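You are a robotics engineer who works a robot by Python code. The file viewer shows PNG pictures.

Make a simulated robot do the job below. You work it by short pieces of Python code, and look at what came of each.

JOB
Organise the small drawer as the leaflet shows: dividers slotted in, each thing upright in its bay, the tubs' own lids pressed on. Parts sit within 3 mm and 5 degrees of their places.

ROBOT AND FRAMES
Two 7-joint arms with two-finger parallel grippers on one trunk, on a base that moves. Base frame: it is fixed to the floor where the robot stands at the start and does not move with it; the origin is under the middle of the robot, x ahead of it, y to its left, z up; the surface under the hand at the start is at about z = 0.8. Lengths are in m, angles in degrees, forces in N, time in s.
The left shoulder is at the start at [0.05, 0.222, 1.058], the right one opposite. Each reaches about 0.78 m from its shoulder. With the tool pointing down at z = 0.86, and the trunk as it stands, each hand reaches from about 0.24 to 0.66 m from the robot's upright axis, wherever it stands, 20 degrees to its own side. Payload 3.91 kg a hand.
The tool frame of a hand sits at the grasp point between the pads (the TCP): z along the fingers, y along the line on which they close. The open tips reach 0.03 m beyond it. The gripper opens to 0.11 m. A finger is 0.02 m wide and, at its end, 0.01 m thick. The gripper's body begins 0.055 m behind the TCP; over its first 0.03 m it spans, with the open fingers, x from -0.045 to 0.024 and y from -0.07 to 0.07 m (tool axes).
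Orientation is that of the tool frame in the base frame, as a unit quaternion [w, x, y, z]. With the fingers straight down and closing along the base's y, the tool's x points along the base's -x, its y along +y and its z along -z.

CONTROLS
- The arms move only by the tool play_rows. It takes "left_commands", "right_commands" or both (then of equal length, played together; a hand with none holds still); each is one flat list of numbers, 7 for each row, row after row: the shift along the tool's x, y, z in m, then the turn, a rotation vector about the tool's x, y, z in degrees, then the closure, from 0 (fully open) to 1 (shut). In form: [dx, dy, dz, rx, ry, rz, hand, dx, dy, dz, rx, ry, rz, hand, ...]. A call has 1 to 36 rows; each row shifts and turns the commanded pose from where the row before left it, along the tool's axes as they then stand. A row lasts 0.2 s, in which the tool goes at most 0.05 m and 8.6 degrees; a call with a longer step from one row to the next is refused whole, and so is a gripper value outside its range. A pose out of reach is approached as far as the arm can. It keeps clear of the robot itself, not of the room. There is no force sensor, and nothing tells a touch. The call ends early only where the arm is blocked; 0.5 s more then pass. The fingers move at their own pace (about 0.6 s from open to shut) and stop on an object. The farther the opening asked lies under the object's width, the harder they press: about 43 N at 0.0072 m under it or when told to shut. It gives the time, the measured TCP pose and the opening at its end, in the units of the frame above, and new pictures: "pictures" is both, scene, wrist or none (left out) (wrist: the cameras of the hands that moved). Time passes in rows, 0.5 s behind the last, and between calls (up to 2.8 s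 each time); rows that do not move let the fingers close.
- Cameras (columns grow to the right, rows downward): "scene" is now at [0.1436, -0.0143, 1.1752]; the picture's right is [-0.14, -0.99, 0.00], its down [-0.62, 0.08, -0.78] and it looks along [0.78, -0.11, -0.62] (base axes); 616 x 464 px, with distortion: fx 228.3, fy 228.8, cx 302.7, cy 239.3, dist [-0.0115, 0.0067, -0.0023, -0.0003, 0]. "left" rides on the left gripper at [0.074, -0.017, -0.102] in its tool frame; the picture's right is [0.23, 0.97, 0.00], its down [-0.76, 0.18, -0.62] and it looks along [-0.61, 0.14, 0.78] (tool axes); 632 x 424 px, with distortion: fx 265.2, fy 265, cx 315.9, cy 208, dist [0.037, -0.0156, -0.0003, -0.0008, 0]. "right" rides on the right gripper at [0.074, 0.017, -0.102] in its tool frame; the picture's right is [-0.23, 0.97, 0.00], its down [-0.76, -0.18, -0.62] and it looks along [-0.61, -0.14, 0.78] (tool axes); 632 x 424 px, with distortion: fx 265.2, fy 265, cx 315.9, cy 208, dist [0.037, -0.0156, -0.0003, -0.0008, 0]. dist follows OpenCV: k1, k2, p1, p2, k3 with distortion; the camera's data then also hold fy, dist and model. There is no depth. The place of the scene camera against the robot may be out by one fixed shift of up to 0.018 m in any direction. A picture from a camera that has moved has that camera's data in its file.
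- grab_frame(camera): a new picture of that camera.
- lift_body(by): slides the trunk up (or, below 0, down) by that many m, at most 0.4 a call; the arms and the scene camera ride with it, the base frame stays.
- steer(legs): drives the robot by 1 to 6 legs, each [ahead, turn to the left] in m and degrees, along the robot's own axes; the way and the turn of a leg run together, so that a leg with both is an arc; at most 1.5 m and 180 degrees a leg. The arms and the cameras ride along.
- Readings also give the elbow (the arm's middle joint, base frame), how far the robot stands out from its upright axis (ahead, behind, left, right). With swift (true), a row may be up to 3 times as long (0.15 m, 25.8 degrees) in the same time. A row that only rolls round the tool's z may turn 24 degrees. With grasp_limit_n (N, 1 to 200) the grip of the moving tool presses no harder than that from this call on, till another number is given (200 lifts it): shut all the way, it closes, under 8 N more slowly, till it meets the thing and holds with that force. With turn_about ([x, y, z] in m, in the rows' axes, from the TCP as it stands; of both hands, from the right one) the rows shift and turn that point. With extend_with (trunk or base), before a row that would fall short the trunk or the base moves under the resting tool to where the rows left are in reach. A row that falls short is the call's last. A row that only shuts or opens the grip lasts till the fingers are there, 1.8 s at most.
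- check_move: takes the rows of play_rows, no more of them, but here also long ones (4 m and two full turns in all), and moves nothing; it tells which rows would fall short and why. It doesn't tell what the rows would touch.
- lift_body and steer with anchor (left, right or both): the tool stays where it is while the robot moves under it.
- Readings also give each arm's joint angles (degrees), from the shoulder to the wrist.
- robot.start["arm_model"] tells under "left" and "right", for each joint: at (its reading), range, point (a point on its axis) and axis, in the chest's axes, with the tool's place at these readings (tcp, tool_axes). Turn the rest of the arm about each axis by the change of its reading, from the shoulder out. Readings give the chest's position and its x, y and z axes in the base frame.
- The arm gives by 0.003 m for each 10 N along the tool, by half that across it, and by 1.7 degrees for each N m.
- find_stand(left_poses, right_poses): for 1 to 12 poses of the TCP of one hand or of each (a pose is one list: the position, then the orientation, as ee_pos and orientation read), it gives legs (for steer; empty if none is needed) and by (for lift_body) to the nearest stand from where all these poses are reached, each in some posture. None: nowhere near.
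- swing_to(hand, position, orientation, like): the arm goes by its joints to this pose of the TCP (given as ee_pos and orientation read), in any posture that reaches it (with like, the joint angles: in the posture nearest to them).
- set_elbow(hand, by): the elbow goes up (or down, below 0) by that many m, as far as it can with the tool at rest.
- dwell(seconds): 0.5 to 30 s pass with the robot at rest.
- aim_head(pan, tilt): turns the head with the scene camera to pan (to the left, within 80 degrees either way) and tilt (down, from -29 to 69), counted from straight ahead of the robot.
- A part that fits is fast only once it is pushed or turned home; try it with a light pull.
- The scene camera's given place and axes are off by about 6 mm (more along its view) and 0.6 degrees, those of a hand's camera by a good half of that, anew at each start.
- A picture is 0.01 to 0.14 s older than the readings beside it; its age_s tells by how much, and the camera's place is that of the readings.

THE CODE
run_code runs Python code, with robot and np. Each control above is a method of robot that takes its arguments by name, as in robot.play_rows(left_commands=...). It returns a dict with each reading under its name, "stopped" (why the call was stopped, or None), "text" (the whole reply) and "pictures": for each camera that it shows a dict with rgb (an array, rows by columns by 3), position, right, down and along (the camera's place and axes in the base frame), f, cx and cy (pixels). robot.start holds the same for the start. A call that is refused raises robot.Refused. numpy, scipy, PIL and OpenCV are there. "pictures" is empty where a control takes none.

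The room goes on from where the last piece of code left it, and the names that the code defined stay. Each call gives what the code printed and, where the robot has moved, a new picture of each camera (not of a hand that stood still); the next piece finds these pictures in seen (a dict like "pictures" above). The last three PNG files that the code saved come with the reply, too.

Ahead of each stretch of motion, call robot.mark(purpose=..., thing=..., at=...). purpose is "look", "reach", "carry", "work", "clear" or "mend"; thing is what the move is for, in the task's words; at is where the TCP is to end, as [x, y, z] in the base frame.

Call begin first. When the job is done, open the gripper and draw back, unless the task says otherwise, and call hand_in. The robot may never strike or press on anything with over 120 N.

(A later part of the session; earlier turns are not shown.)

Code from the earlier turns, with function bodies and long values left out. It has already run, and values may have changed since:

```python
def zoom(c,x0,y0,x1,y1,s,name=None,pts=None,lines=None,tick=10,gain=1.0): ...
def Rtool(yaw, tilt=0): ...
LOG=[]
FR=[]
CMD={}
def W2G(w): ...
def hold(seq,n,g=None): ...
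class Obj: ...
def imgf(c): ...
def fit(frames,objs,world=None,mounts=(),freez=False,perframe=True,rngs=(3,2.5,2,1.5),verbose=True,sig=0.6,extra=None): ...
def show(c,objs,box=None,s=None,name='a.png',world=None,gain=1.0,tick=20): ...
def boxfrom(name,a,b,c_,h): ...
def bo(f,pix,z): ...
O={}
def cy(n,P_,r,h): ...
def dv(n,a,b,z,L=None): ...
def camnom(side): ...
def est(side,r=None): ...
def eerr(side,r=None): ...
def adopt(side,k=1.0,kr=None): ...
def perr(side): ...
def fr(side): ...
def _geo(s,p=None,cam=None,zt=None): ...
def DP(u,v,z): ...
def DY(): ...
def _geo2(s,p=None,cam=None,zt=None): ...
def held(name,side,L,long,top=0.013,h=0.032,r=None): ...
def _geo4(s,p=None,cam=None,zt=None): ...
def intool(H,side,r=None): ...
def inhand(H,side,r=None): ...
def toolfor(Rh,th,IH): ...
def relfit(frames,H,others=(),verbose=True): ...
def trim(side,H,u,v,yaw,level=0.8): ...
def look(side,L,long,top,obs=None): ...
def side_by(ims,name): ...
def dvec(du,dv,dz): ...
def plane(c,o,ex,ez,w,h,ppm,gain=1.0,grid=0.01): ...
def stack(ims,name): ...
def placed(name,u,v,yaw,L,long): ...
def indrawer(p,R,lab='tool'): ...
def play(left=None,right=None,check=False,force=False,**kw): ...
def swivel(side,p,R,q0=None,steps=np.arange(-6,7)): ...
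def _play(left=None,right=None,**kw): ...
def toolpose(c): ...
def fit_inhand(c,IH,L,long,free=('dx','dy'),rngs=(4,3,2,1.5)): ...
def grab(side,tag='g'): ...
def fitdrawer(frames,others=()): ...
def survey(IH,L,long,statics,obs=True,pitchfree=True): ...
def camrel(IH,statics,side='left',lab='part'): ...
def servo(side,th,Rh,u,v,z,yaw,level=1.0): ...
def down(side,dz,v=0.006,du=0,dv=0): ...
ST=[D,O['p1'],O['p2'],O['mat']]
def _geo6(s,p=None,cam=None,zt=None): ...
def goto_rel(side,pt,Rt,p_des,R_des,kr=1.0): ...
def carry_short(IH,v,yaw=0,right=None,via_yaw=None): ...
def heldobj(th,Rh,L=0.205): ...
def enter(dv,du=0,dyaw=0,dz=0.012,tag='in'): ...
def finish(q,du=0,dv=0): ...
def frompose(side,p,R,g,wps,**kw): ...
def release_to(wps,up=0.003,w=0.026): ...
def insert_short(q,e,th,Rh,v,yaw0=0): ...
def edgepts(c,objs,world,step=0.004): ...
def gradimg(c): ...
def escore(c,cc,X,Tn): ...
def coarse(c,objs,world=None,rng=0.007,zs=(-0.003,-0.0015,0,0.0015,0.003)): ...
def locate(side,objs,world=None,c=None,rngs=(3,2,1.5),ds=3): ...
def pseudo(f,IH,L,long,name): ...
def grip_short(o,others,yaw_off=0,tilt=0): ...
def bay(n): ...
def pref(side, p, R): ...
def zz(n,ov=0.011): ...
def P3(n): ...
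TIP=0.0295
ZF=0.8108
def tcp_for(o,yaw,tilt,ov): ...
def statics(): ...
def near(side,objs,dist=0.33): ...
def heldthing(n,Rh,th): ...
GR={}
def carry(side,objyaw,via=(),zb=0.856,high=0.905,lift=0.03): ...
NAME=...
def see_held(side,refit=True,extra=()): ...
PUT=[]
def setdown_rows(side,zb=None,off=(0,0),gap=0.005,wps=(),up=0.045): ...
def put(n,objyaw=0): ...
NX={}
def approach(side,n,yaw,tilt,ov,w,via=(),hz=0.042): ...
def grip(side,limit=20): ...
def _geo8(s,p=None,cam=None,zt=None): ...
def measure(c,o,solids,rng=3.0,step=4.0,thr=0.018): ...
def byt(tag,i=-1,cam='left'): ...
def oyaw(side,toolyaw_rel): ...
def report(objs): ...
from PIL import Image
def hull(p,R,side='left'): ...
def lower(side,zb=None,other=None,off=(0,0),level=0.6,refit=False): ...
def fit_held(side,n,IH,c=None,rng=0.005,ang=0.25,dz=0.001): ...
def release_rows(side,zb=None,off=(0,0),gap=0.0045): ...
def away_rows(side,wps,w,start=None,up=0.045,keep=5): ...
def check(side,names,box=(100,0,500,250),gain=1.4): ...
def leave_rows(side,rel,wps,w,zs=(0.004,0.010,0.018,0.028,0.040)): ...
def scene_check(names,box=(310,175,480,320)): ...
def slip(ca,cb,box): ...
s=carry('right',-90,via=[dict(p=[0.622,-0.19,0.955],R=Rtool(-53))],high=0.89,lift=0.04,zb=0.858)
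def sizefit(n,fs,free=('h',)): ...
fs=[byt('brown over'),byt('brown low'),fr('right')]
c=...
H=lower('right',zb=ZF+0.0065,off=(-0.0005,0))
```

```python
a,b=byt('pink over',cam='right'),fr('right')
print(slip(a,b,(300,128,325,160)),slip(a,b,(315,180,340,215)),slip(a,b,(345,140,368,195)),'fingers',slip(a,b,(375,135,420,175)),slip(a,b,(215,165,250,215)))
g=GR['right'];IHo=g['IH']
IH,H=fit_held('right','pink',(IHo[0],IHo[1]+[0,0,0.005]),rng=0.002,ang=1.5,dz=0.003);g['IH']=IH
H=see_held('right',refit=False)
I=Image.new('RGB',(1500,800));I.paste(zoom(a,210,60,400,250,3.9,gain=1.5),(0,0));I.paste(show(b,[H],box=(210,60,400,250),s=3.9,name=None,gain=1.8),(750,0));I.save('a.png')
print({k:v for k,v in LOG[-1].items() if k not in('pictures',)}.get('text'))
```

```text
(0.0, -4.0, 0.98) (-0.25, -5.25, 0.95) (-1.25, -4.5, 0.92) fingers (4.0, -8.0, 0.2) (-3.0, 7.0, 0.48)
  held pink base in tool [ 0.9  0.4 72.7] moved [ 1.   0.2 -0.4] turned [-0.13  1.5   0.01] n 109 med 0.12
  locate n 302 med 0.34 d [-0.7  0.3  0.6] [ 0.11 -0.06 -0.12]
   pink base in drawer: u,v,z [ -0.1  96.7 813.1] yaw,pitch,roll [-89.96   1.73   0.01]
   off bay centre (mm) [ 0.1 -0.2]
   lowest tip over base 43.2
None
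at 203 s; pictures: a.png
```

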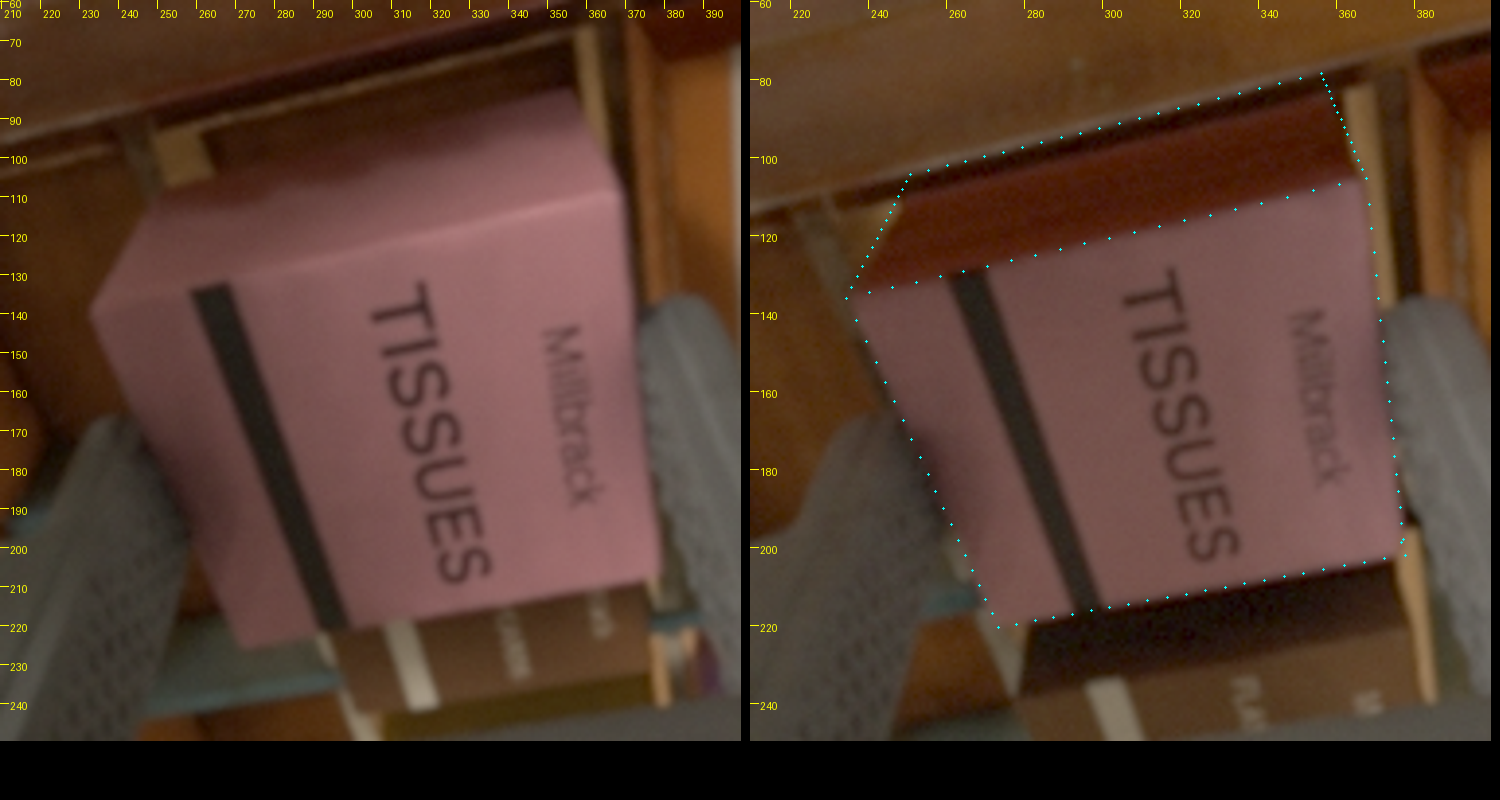

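```python
c=CMD['right'];rel=[(c['p'].copy(),c['R'],W2G(0.0745))]*2
o=O['yellow'];u,v=bay('yellow');q=DP(u-0.0002,v-0.004,0);o.p.update(x=q[0],y=q[1])
Ry_=Rtool(DY()-90,0);py=DP(u-0.0015,v-0.004-0.017,ZF+o.p['h']-0.0045)-Ry_[:,2]*TIP
p2=rel[-1][0];s=rel+[(p2+[0,0,z],c['R'],rel[0][2]) for z in(0.005,0.014,0.026,0.030)]
s+=[(p,R,rel[0][2]) for p,R,g in frompose('right',s[-1][0],c['R'],rel[0][2],[dict(p=py+[0,0,0.026],R=Ry_,v=0.035)])]
s=hold(s,1);print(len(s))
robot.mark(purpose="clear",thing=NAME['pink'],at=list(s[-1][0]))
r=play(right=s,tag='yellow hover2');perr('right');put('pink',-90)
check('right',['yellow','pink','brown','orange','ptub'],box=(160,0,520,280),gain=1.6)
pt,Rt=toolpose(fr('right'));q=indrawer(pt,Rt,'tcp')
```

```text
13
yellow hover2 rows 13 t 205.6 stopped None {"right joints allow a turn about the tool's z of": [190.0, -150.0]} chest [0.3304, 0.2126, 1.1394]
   right [0.6214, -0.0078, 0.9146] err [-3.   0.8  0.5] [0.12 0.39 0.16] w 0.0749 q [102.5, 28.9, -110.4, 116.4, -86.0, 72.5, -17.8]
  fused err right [-2.1  0.5  0.8] [0.09 0.31 0.2 ]
  locate n 301 med 0.24 d [-3.1  0.3  1.3] [-0.08 -0.02  0.12]
Traceback (most recent call last):
  File "code100", line 17, in check
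    sh=coarse(c,[o],c['world'],rng=0.004,zs=(0,));o.p['x']+=sh[0];o.p['y']+=sh[1]
  File "code58", line 20, in coarse
    X,Tn=edgepts(c,objs,world or objs);cc=corr(c);g=np.arange(-rng,rng+1e-6,0.0007);best=max((escore(c,cc,X+[a,b,z],Tn)*(1-0.03*(a*a+b*b+4*z*z)/rng**2),a,b,z) for a in g for b in g for z in zs)
                                                                                         ~~~^^^^^^^^^^^^^^^^^^^^^^^^^^^^^^^^^^^^^^^^^^^^^^^^^^^^^^^^^^^^^^^^^^^^^^^^^^^^^^^^^^^^^^^^^^^^^^^^^^^^^
  File "code58", line 20, in <genexpr>
    X,Tn=edgepts(c,objs,world or objs);cc=corr(c);g=np.arange(-rng,rng+1e-6,0.0007);best=max((escore(c,cc,X+[a,b,z],Tn)*(1-0.03*(a*a+b*b+4*z*z)/rng**2),a,b,z) for a in g for b in g for z in zs)
                                                                                              ~~~~~~^^^^^^^^^^^^^^^^^^^
  File "code58", line 17, in escore
    a=cv2.remap(gx,m[...,0],m[...,1],cv2.INTER_LINEAR)[0];b=cv2.remap(gy,m[...,0],m[...,1],cv2.INTER_LINEAR)[0]
      ~~~~~~~~~^^^^^^^^^^^^^^^^^^^^^^^^^^^^^^^^^^^^^^^
cv2.error: OpenCV(4.12.0) /io/opencv/modules/imgproc/src/imgwarp.cpp:1703: error: (-215:Assertion failed) !_map1.empty() in function 'remap'
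at 206 s; pictures: scene, right
```

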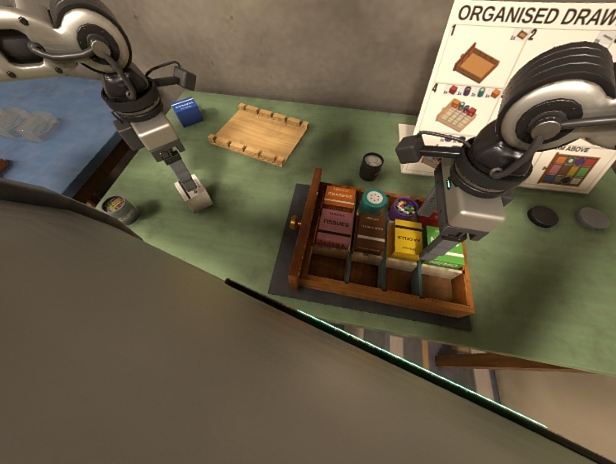

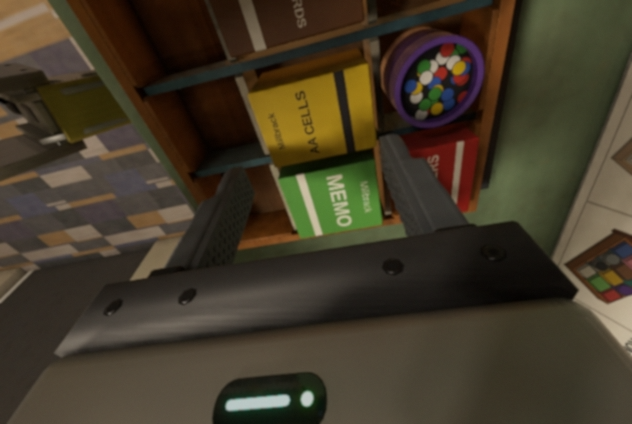

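```python
check('right',['yellow','brown','ptub','green','red'],box=(160,0,520,280),gain=1.5)
pt,Rt=toolpose(fr('right'));q=indrawer(pt,Rt,'tcp')
```

```text
locate n 301 med 0.24 d [-3.1  0.3  1.3] [-0.08 -0.02  0.12]
   yellow off [ 0.1 -3.6] yaw 0.24
   brown off [-0.2 -2.1] yaw 0.03
   ptub off [-0.8 -1. ] yaw 
   green off [-0.8 -0.1] yaw 0.19
   red off [1.7 0.6] yaw 0.38
   tcp in drawer: u,v,z [ -5.9 -52.8 914.6] yaw,pitch,roll [-89.87  -0.09  -0.2 ]
at 206 s; pictures: a.png
```

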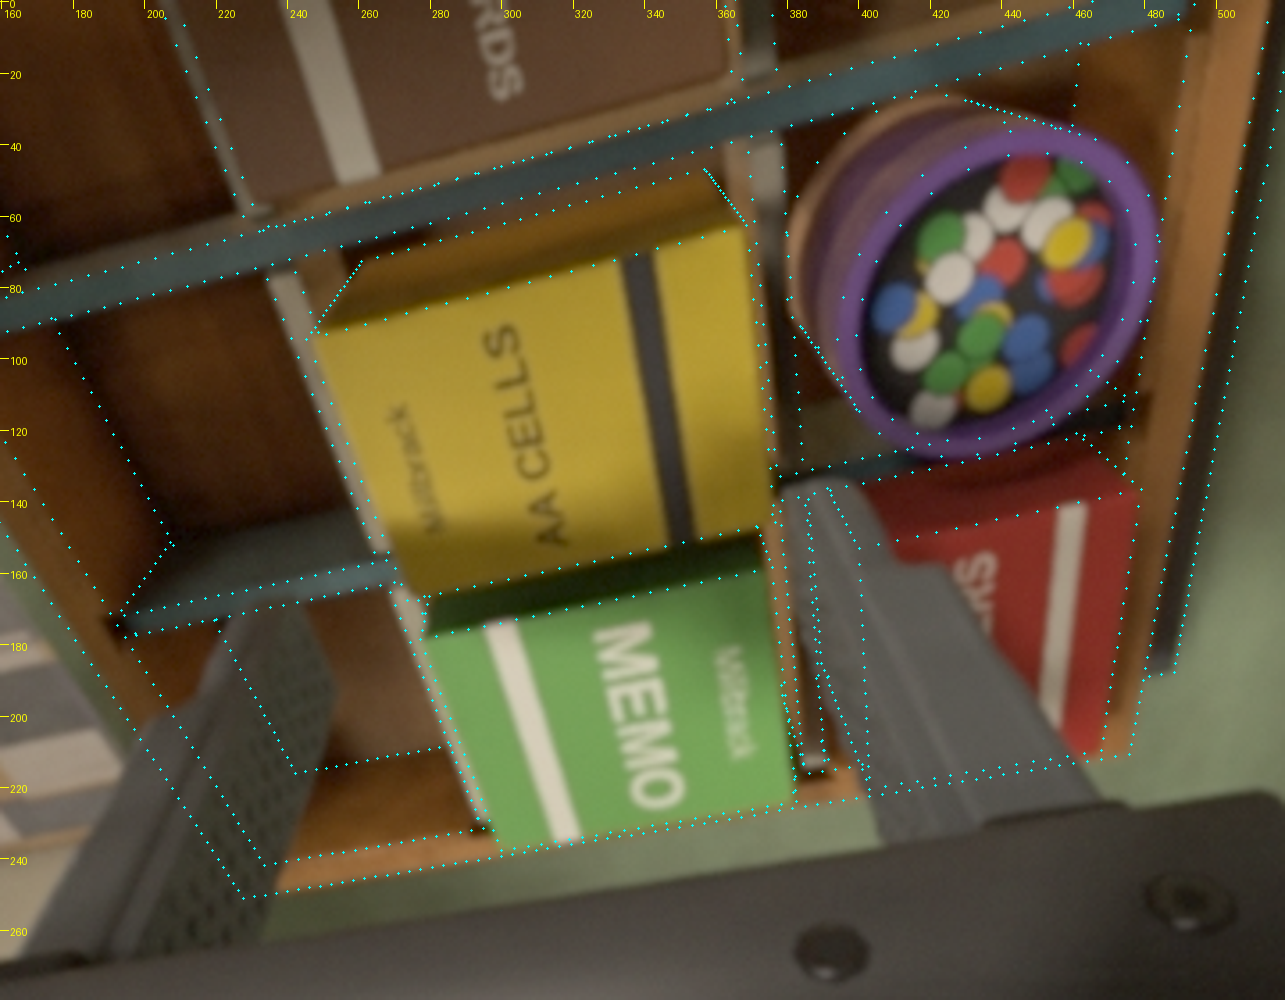

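```python
u,v=bay('brown');q=DP(u,v,0);O['brown'].p.update(x=q[0],y=q[1],yaw=DY())
show(fr('right'),[O['brown']],world=ST+PUT,box=(190,0,400,100),name='b.png',gain=1.6)
o=O['yellow'];u,v=bay('yellow');py=DP(u-0.001,v-0.0036-0.016,ZF+o.p['h']-0.0048)-Ry_[:,2]*TIP
pt,Rt=toolpose(fr('right'));p,R=goto_rel('right',pt,Rt,py,Ry_,0.8);g0=CMD['right']['g']
robot.mark(purpose="mend",thing=NAME['yellow'],at=list(py))
r=play(right=[(p+[0,0,0.017],R,g0),(p+[0,0,0.009],R,g0)],tag='yellow near');perr('right')
check('right',['yellow','ptub'],box=(160,0,520,280),gain=1.5)
pt,Rt=toolpose(fr('right'));q=indrawer(pt,Rt,'tcp');print(((py-pt)*1000).round(1))
```

```text
yellow near rows 2 t 206.4 stopped None {"right joints allow a turn about the tool's z of": [190.0, -150.0]} chest [0.3304, 0.2127, 1.1394]
   right [0.6279, -0.0065, 0.899] err [-1.6  1.1  2.7] [-0.05  0.01  0.26] w 0.0749 q [100.5, 27.7, -111.6, 115.0, -88.6, 71.0, -17.5]
  fused err right [-1.9  0.8  2.4] [-0.08  0.    0.25]
  locate n 306 med 0.27 d [-2.6 -0.   1.3] [-0.04  0.13  0.11]
   yellow off [ 0.4 -3.5] yaw 0.11
   ptub off [-0.8 -1. ] yaw 
   tcp in drawer: u,v,z [ -1.5 -50.7 897.5] yaw,pitch,roll [-89.87  -0.12   0.35]
[ 0.3 -0.3 -9.7]
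at 206 s; pictures: scene, right, b.png, a.png
```

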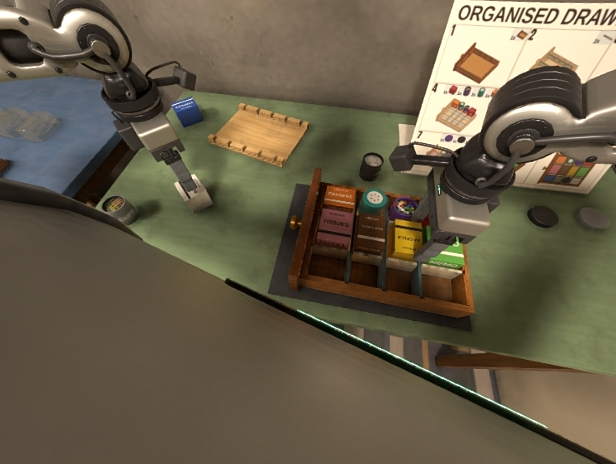

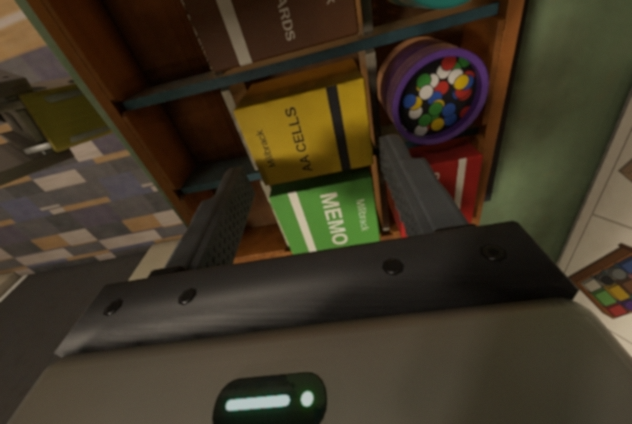

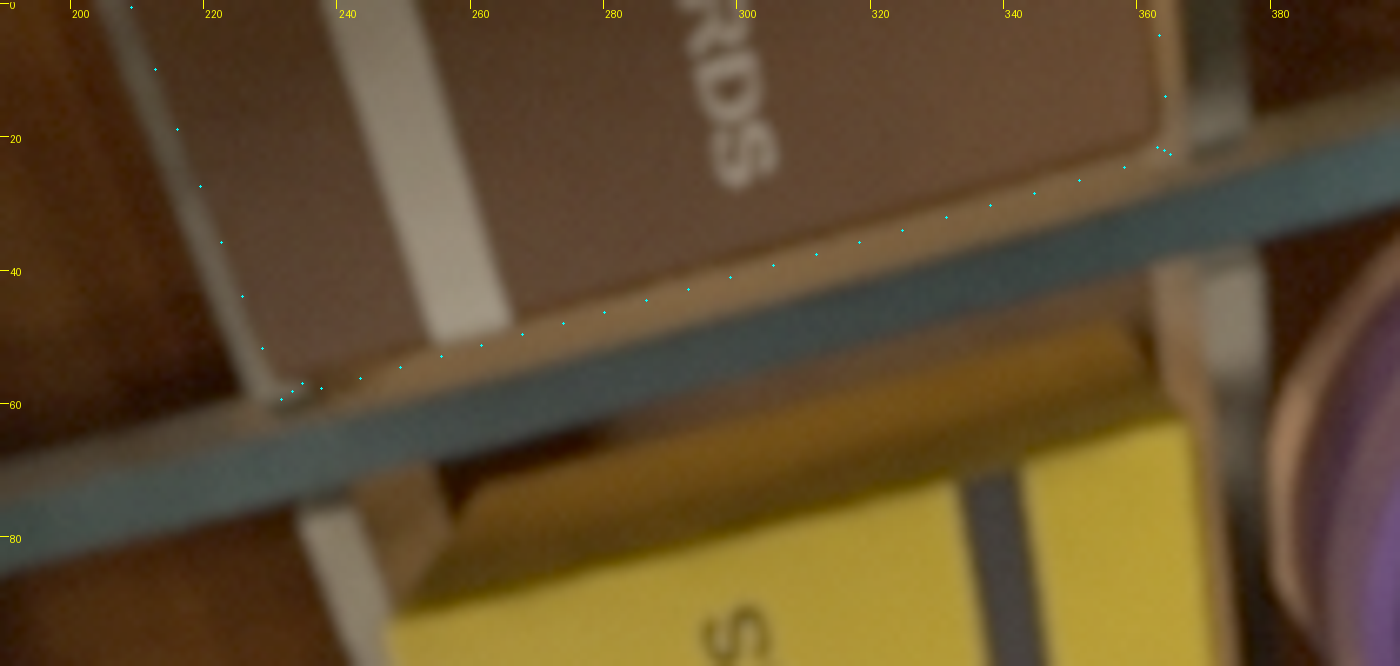

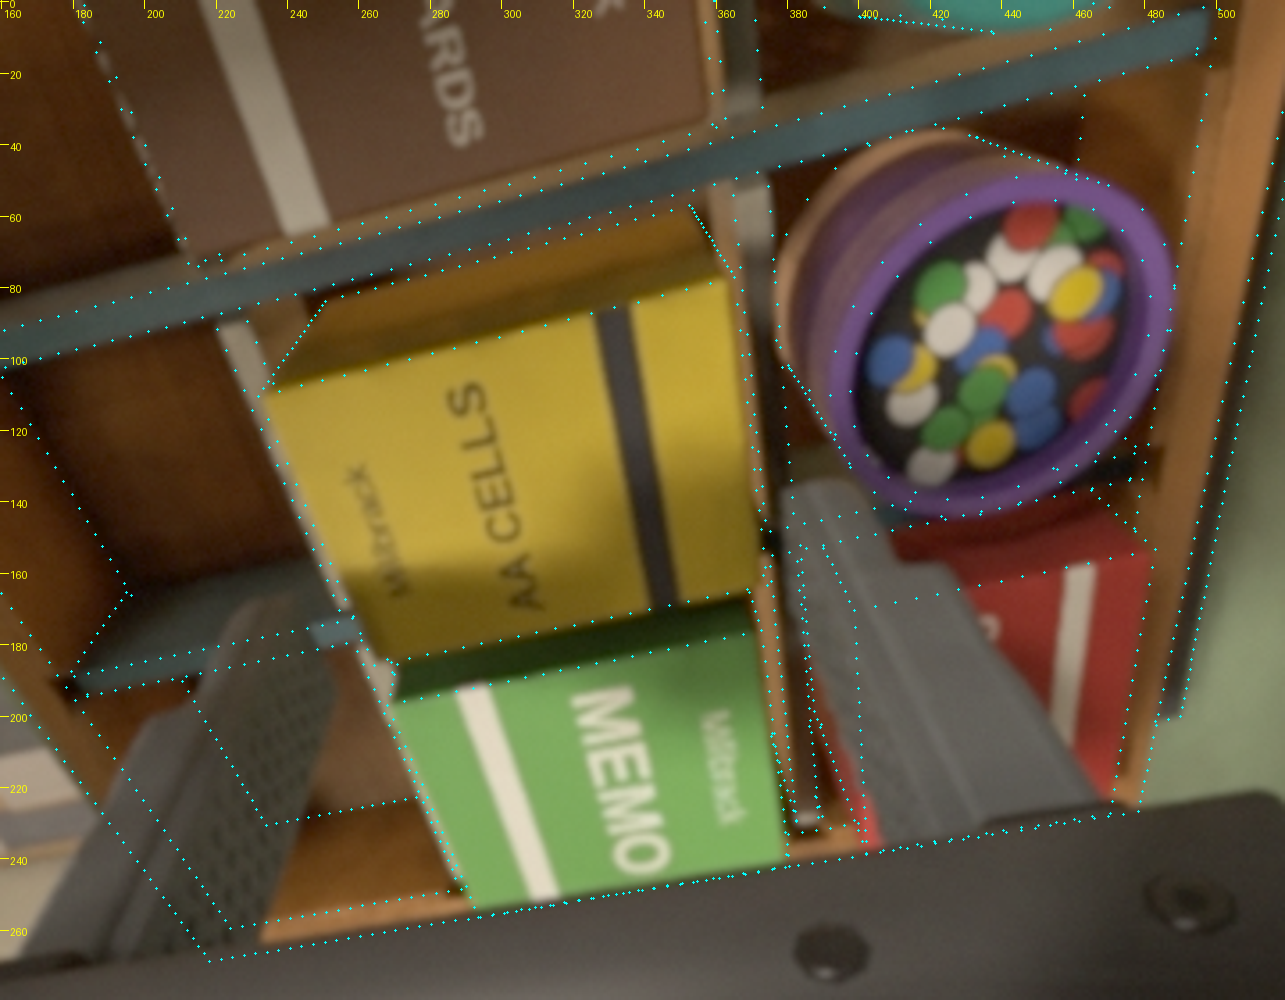

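```python
py=py+dvec(0.0004,0,0)
pt,Rt=toolpose(fr('right'));p,R=goto_rel('right',pt,Rt,py,Ry_,0.5);g0=CMD['right']['g']
ps=p+dvec(0,0.0036,0.0008)
s=[(p+[0,0,0.004],R,g0),(p,R,g0),(p,R,g0),(p,R,1.0),(p,R,1.0),(p,R,1.0),((p+ps)/2,R,1.0),(ps,R,1.0)]
r=play(right=s,tag='yellow shift',grasp_limit_n=18);perr('right')
check('right',['yellow','ptub'],box=(160,0,520,280),gain=1.5)
pt,Rt=toolpose(fr('right'));q=indrawer(pt,Rt,'tcp')
```

```text
yellow shift rows 8 t 209.3 stopped None {"right joints allow a turn about the tool's z of": [190.0, -150.0]} chest [0.3306, 0.2126, 1.1394]
   right [0.6313, -0.0043, 0.8876] err [0.3 0.2 0.2] [-0.24  0.27  0.28] w 0.068 q [99.2, 26.6, -112.0, 113.3, -89.0, 70.7, -17.7]
  fused err right [-0.6  0.2  0.5] [-0.22  0.25  0.27]
  locate n 252 med 0.25 d [-0.7  1.2  0.3] [-0.03  0.08  0.12]
   yellow off [ 1.8 -0.7] yaw -0.47
   ptub off [-0.8 -1. ] yaw 
   tcp in drawer: u,v,z [  1.7 -47.9 888.6] yaw,pitch,roll [-89.9   -0.22  -0.15]
at 209 s; pictures: scene, right, a.png
```

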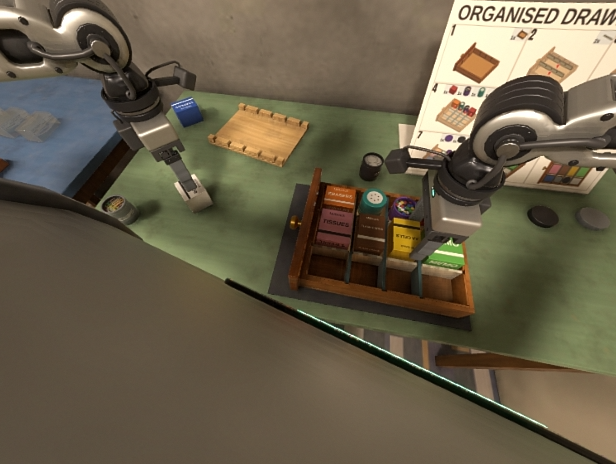

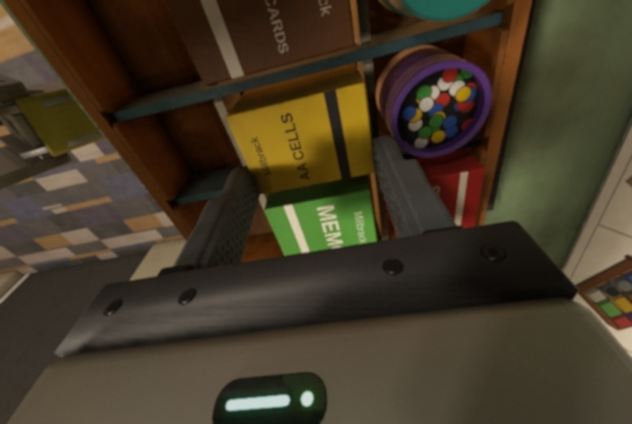

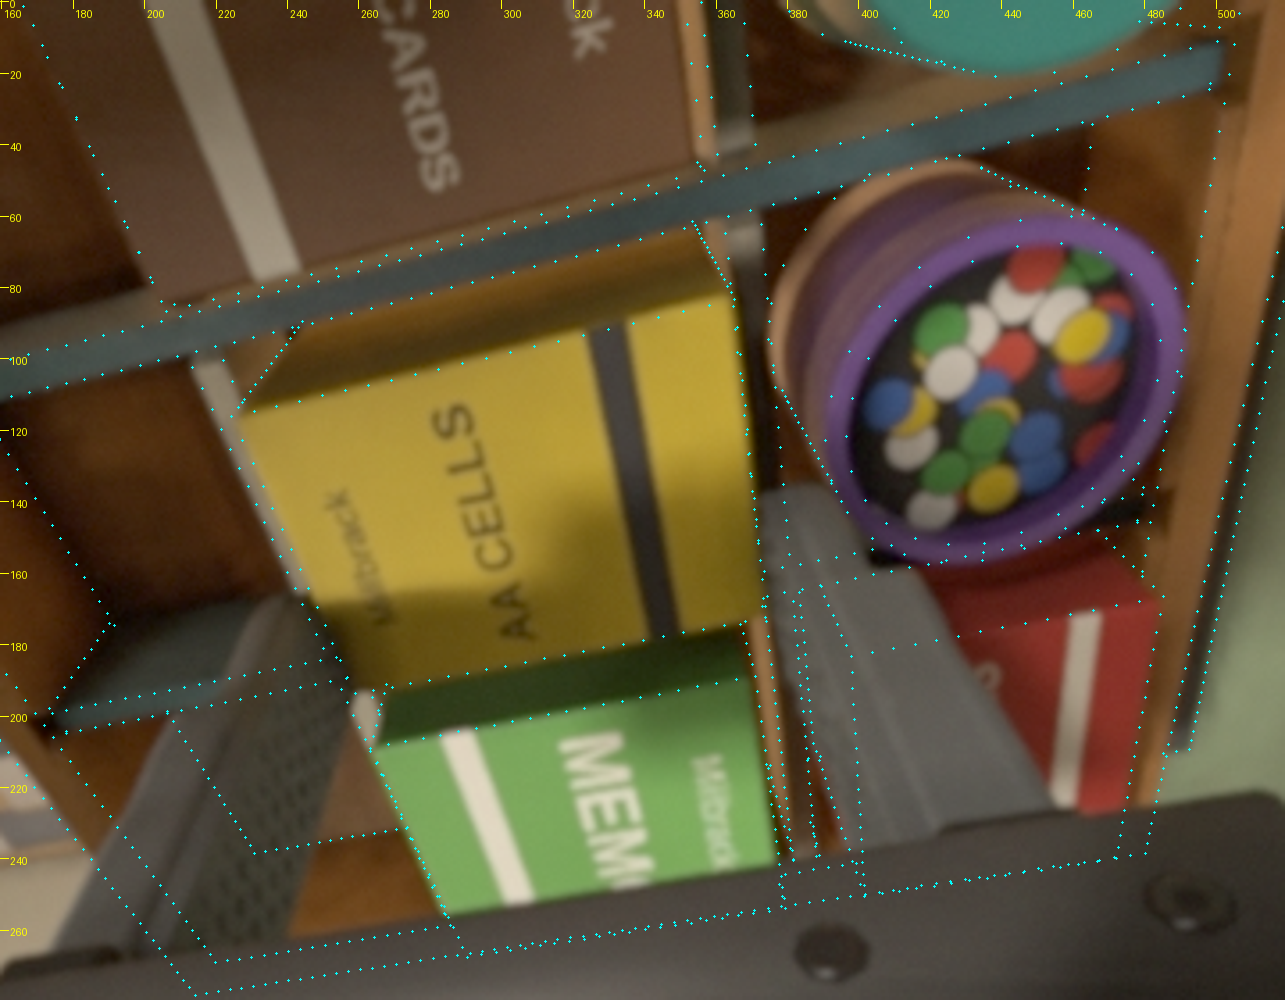

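```python
c=CMD['right'];p1=c['p']+dvec(-0.0024,0.0005,-0.0004)
r=play(right=[(p1,c['R'],1.0)],tag='yellow trim');perr('right')
check('right',['yellow','ptub'],box=(160,0,520,280),gain=1.5)
pt,Rt=toolpose(fr('right'));q=indrawer(pt,Rt,'tcp')
```

```text
yellow trim rows 1 t 209.8 stopped None {"right joints allow a turn about the tool's z of": [190.0, -150.0]} chest [0.3305, 0.2127, 1.1394]
   right [0.6283, -0.0042, 0.8901] err [-0.4 -0.7  3.1] [-0.24  0.27  0.28] w 0.068 q [99.3, 26.7, -112.0, 113.9, -89.2, 70.7, -17.3]
  fused err right [-0.7 -0.9  2.4] [-0.22  0.26  0.24]
  locate n 262 med 0.26 d [-1.3  0.4  0.1] [-0.03  0.08  0.06]
   yellow off [-0.7 -0.1] yaw 0.4
   ptub off [-0.7 -0.9] yaw 
   tcp in drawer: u,v,z [ -0.4 -47.7 889. ] yaw,pitch,roll [-89.91  -0.21  -0.21]
at 210 s; pictures: scene, a.png
```

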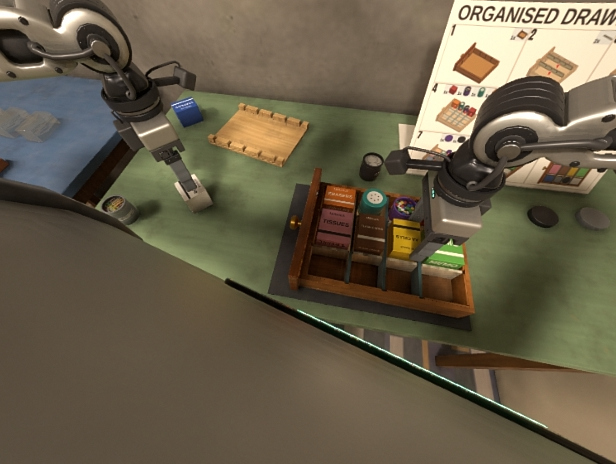

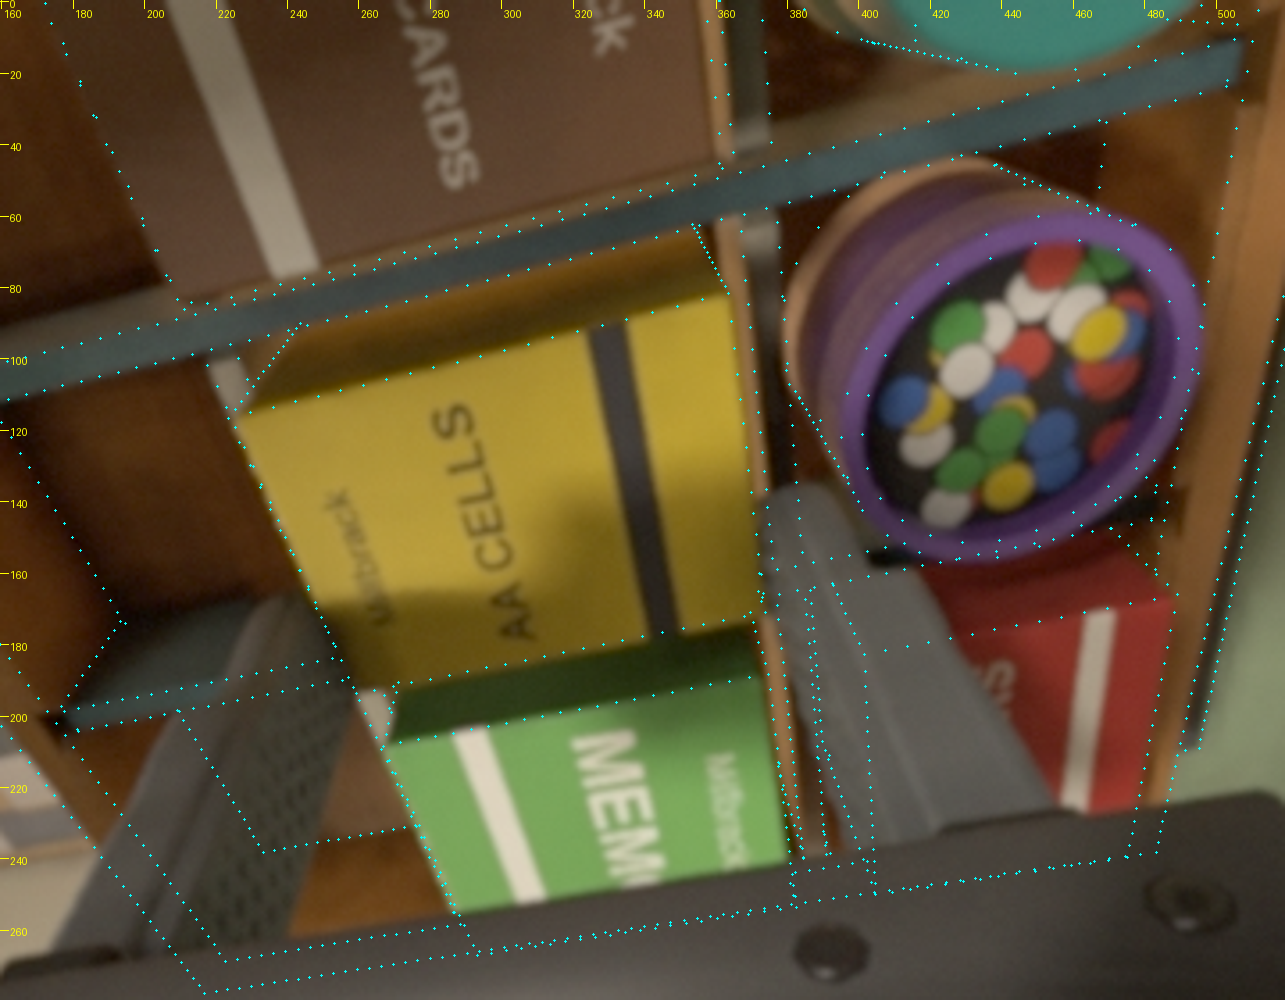

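```python
c=CMD['right'];rel=[(c['p'].copy(),c['R'],W2G(0.068+0.004))]*2
wp,pgl=approach('right','plid',-145.3,0,0.008,0.070,via=[dict(p=[0.585,-0.14,0.93],R=Rtool(-116))],hz=0.045)
s=hold(leave_rows('right',rel,wp,0.068,zs=(0.004,0.010,0.019,0.030)),1);NX['right']['w']=0.068;print(len(s))
robot.mark(purpose="clear",thing=NAME['yellow'],at=list(s[-1][0]))
r=play(right=s,tag='plid hover');perr('right')
scene_check(['red','ptub','teal','orange','green','yellow','brown','pink'])
```

```text
18
plid hover rows 18 t 214.9 stopped None {"right joints allow a turn about the tool's z of": [230.0, -110.0]} chest [0.3302, 0.2128, 1.1376]
   right [0.4869, -0.4273, 0.8772] err [-0.7 -1.2 -0.1] [ 0.15  0.29 -0.15] w 0.0683 q [103.6, 76.7, -120.6, 80.9, -84.0, 73.7, -57.0]
  fused err right [-1.2 -2.2 -0.1] [ 0.1   0.24 -0.18]
  locate n 521 med 0.16 d [ 0.2 -0.6  0.5] [ 0.01 -0.02  0.03]
   red off [1.9 0. ] yaw 0.41
   ptub off [-1.4  0. ] yaw 
   teal off [0.1 1.6] yaw 
   orange off [ 0.5 -0.4] yaw -0.21
   green off [-0.7 -0.2] yaw 0.58
   yellow off [0. 0.] yaw 0.35
   brown off [0.5 0.9] yaw 0.82
   pink off [ 0.7 -1.7] yaw -0.07
at 215 s; pictures: scene, right, b.png
```

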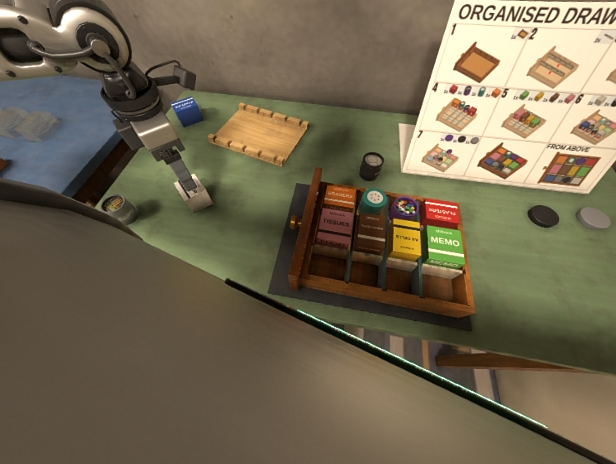

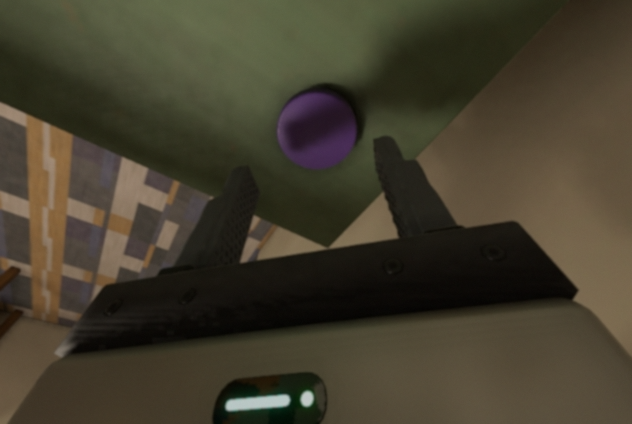

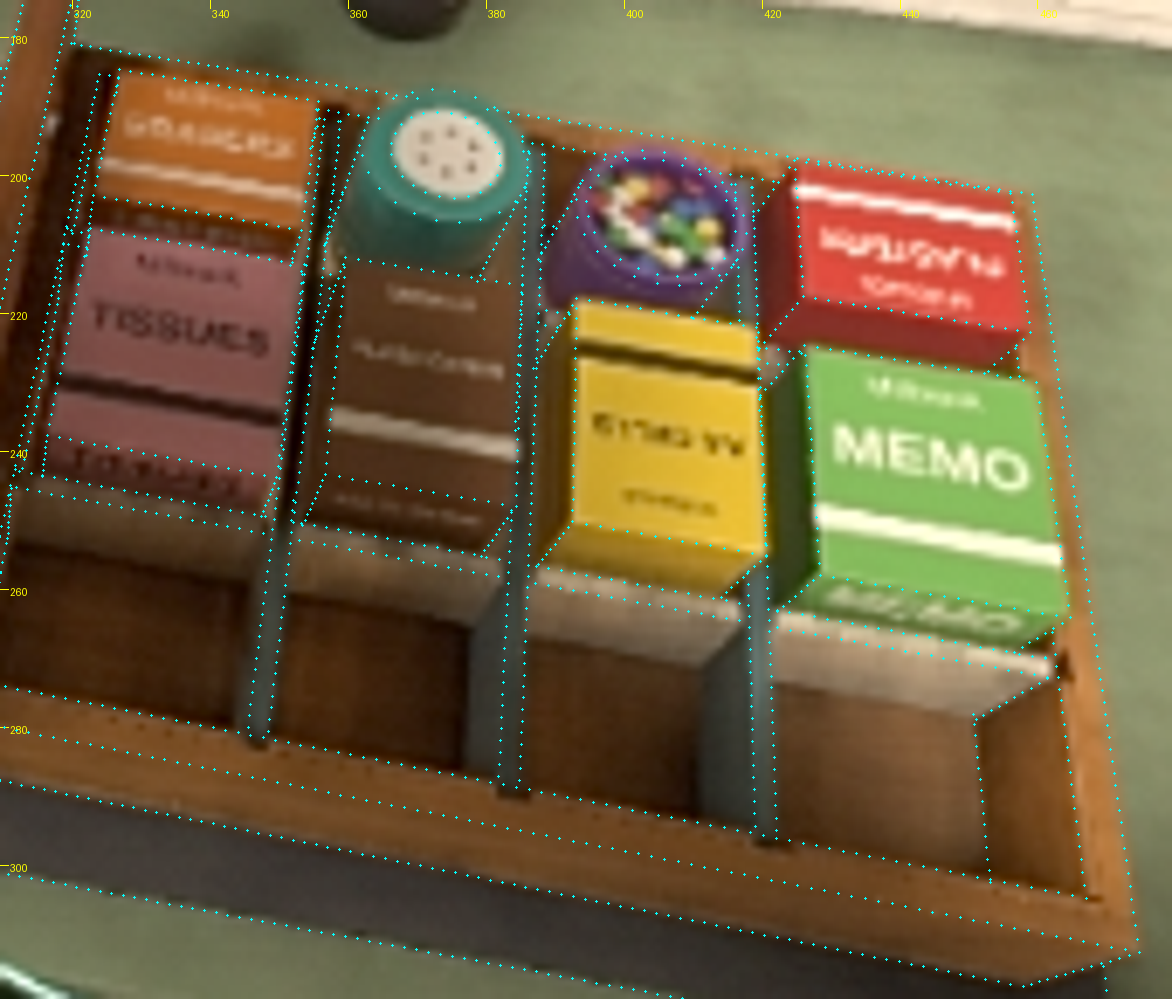

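```python
c=grab('left','white hover');FR.append(c)
locate('left',[O['white']],statics())
NX['left']['ov']=0.009
robot.mark(purpose="reach",thing=NAME['white'],at=list(tcp_for(O['white'],126.35,0,0.009)[0]))
H=grip('left',30);adopt('left',0.9,0.6)
print(GR['left']['wid'],oyaw('left',180),'overlap',O['white'].p['h']-(GR['left']['IH'][1][2]-TIP))
show(fr('left'),[H],name='a.png')
oy=round(oyaw('left',180)/90)*90
s=carry('left',oy,via=[dict(p=[0.735,0.30,0.968],R=Rtool(135)),dict(p=[0.66,0.14,0.968],R=Rtool(150))],high=0.895,lift=0.035,zb=0.858)
print(len(s),s[-1][0]);play(left=s,check=True)
```

```text
locate n 109 med 0.2 d [-0.2  0.4 -2. ] [-0.16 -0.01 -0.03]
white grip rows 5 t 217.0 stopped None {"left joints allow a turn about the tool's z of": [170.0, -160.0]} chest [0.3302, 0.2128, 1.1376]
   left [0.7618, 0.436, 0.8652] err [ 1.3 -0.6 -1. ] [-0.27 -0.09  0.13] w 0.0591 q [84.5, 92.8, -102.9, 124.9, -100.6, 74.3, 4.9]
  fused err left [ 1.3 -1.5 -1.3] [-0.29 -0.04  0.16]
  held white base in tool [-0.3  0.1 64.6] moved [0.7 2.3 1.2] turned [ 0.03  0.28 -0.05] n 117 med 0.29
0.0591 -90.0089768700593 overlap 0.010019209736985703
22 [ 0.54676047 -0.03846199  0.92260875]
22 rows: every row is in reach
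at 217 s; pictures: scene, left, a.png
```

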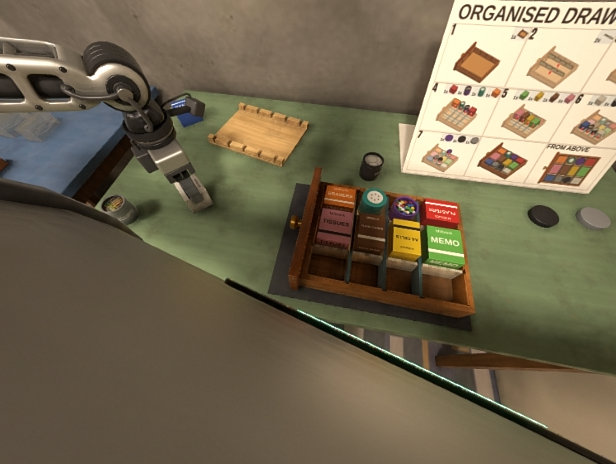

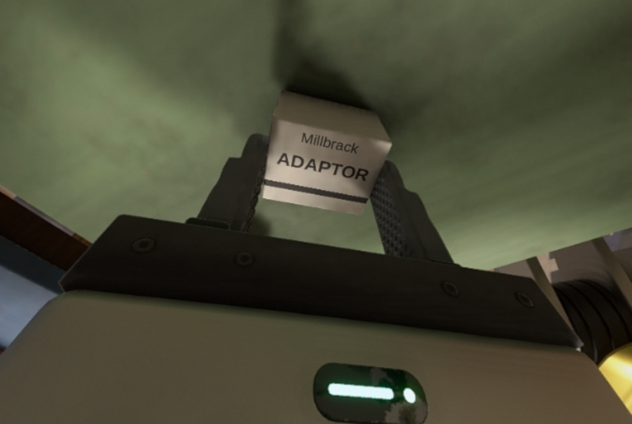

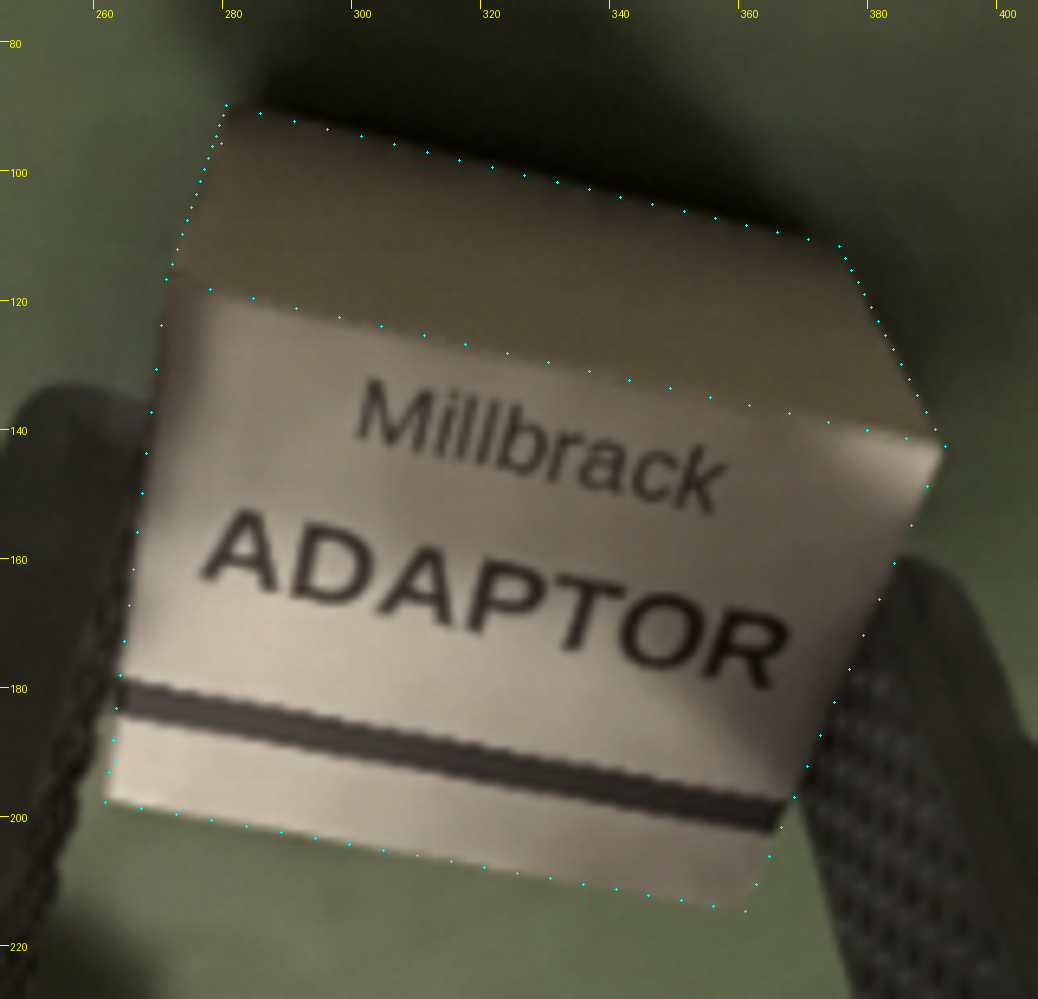

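```python
s=carry('left',oy,via=[dict(p=[0.735,0.30,0.968],R=Rtool(135)),dict(p=[0.66,0.14,0.968],R=Rtool(150))],high=0.895,lift=0.035,zb=0.861)
r=play(left=s,tag='white over');perr('left')
print(slip(byt('white grip'),fr('left'),(278,130,368,182)))
H=see_held('left',refit=False)
show(fr('left'),ST+PUT+[H],box=(100,0,560,330),name='a.png',gain=1.4)
```

```text
white over rows 22 t 221.6 stopped None {"left joints allow a turn about the tool's z of": [280.0, -60.0]} chest [0.3294, 0.2136, 1.137]
   left [0.5477, -0.0386, 0.923] err [ 0.9 -0.1 -2.6] [ 0.03 -0.15 -0.18] w 0.0591 q [94.8, -10.9, -98.3, 91.1, -85.7, 80.8, 113.7]
  fused err left [ 1.2  0.5 -2.5] [ 0.03 -0.12 -0.16]
(0.0, -0.25, 0.97)
  locate n 442 med 0.28 d [-0.2  1.5  0.5] [-0.15 -0.06  0.17]
   white base in drawer: u,v,z [-71.9 -97.1 859.5] yaw,pitch,roll [-90.32  -0.03  -0.06]
   off bay centre (mm) [-0.8  1.2]
   lowest tip over base 35.0
at 222 s; pictures: scene, left, a.png
```

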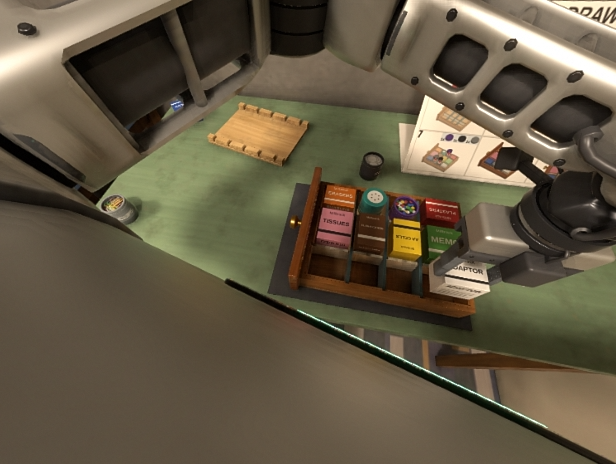

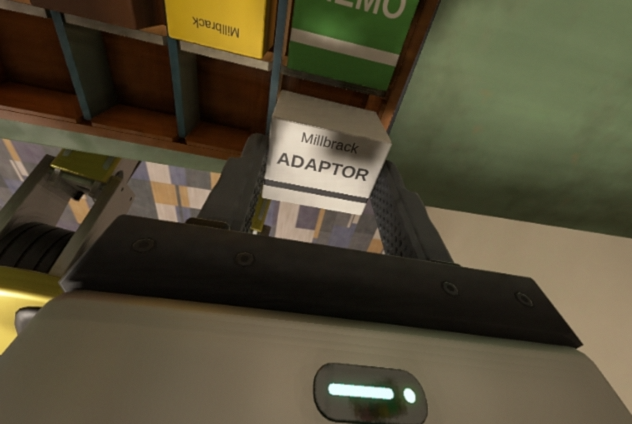

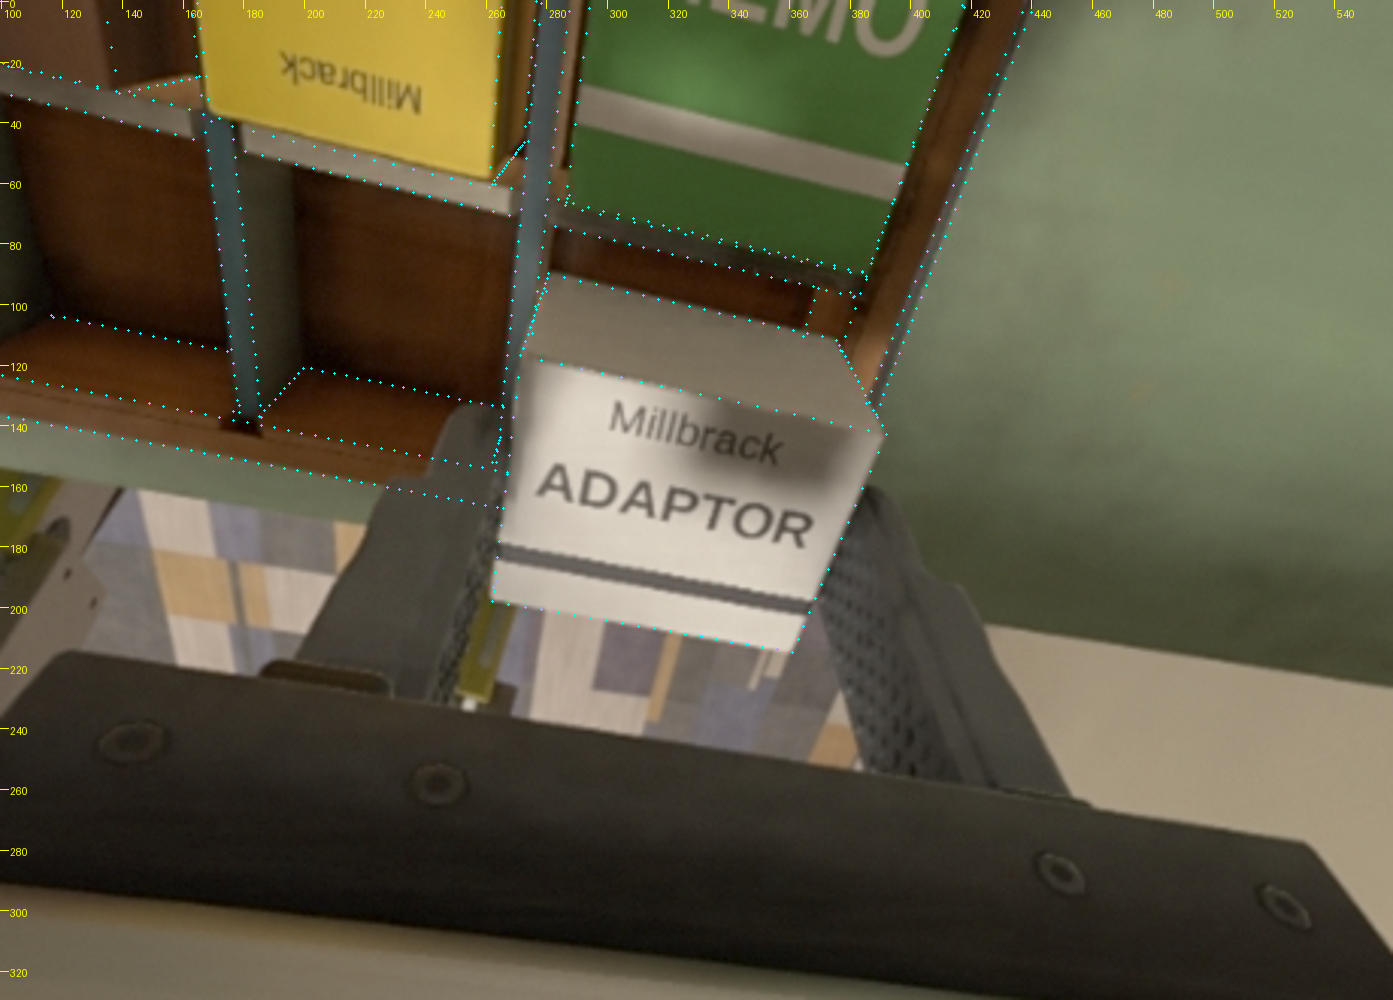

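```python
H=lower('left',zb=ZF+0.004,off=(0,-0.0005))
print(slip(byt('white grip'),fr('left'),(278,130,368,182)))
show(fr('left'),ST+PUT+[H],box=(100,0,560,330),name='a.png',gain=1.4)
```

```text
white low rows 4 t 222.8 stopped None {"left joints allow a turn about the tool's z of": [280.0, -60.0]} chest [0.3294, 0.2136, 1.137]
   left [0.5471, -0.0395, 0.8795] err [-0.   0.8 -1.4] [ 0.02 -0.12  0.08] w 0.0591 q [90.5, -12.1, -103.1, 89.2, -89.6, 76.8, 114.2]
  locate n 343 med 0.25 d [-0.6 -0.6  0.1] [-0.22 -0.24  0.08]
   white base in drawer: u,v,z [-72.3 -98.7 814.8] yaw,pitch,roll [-89.83   0.03  -0.2 ]
   off bay centre (mm) [-1.1 -0.4]
   lowest tip over base 35.0
(0.0, -0.25, 0.97)
at 223 s; pictures: scene, left, a.png
```

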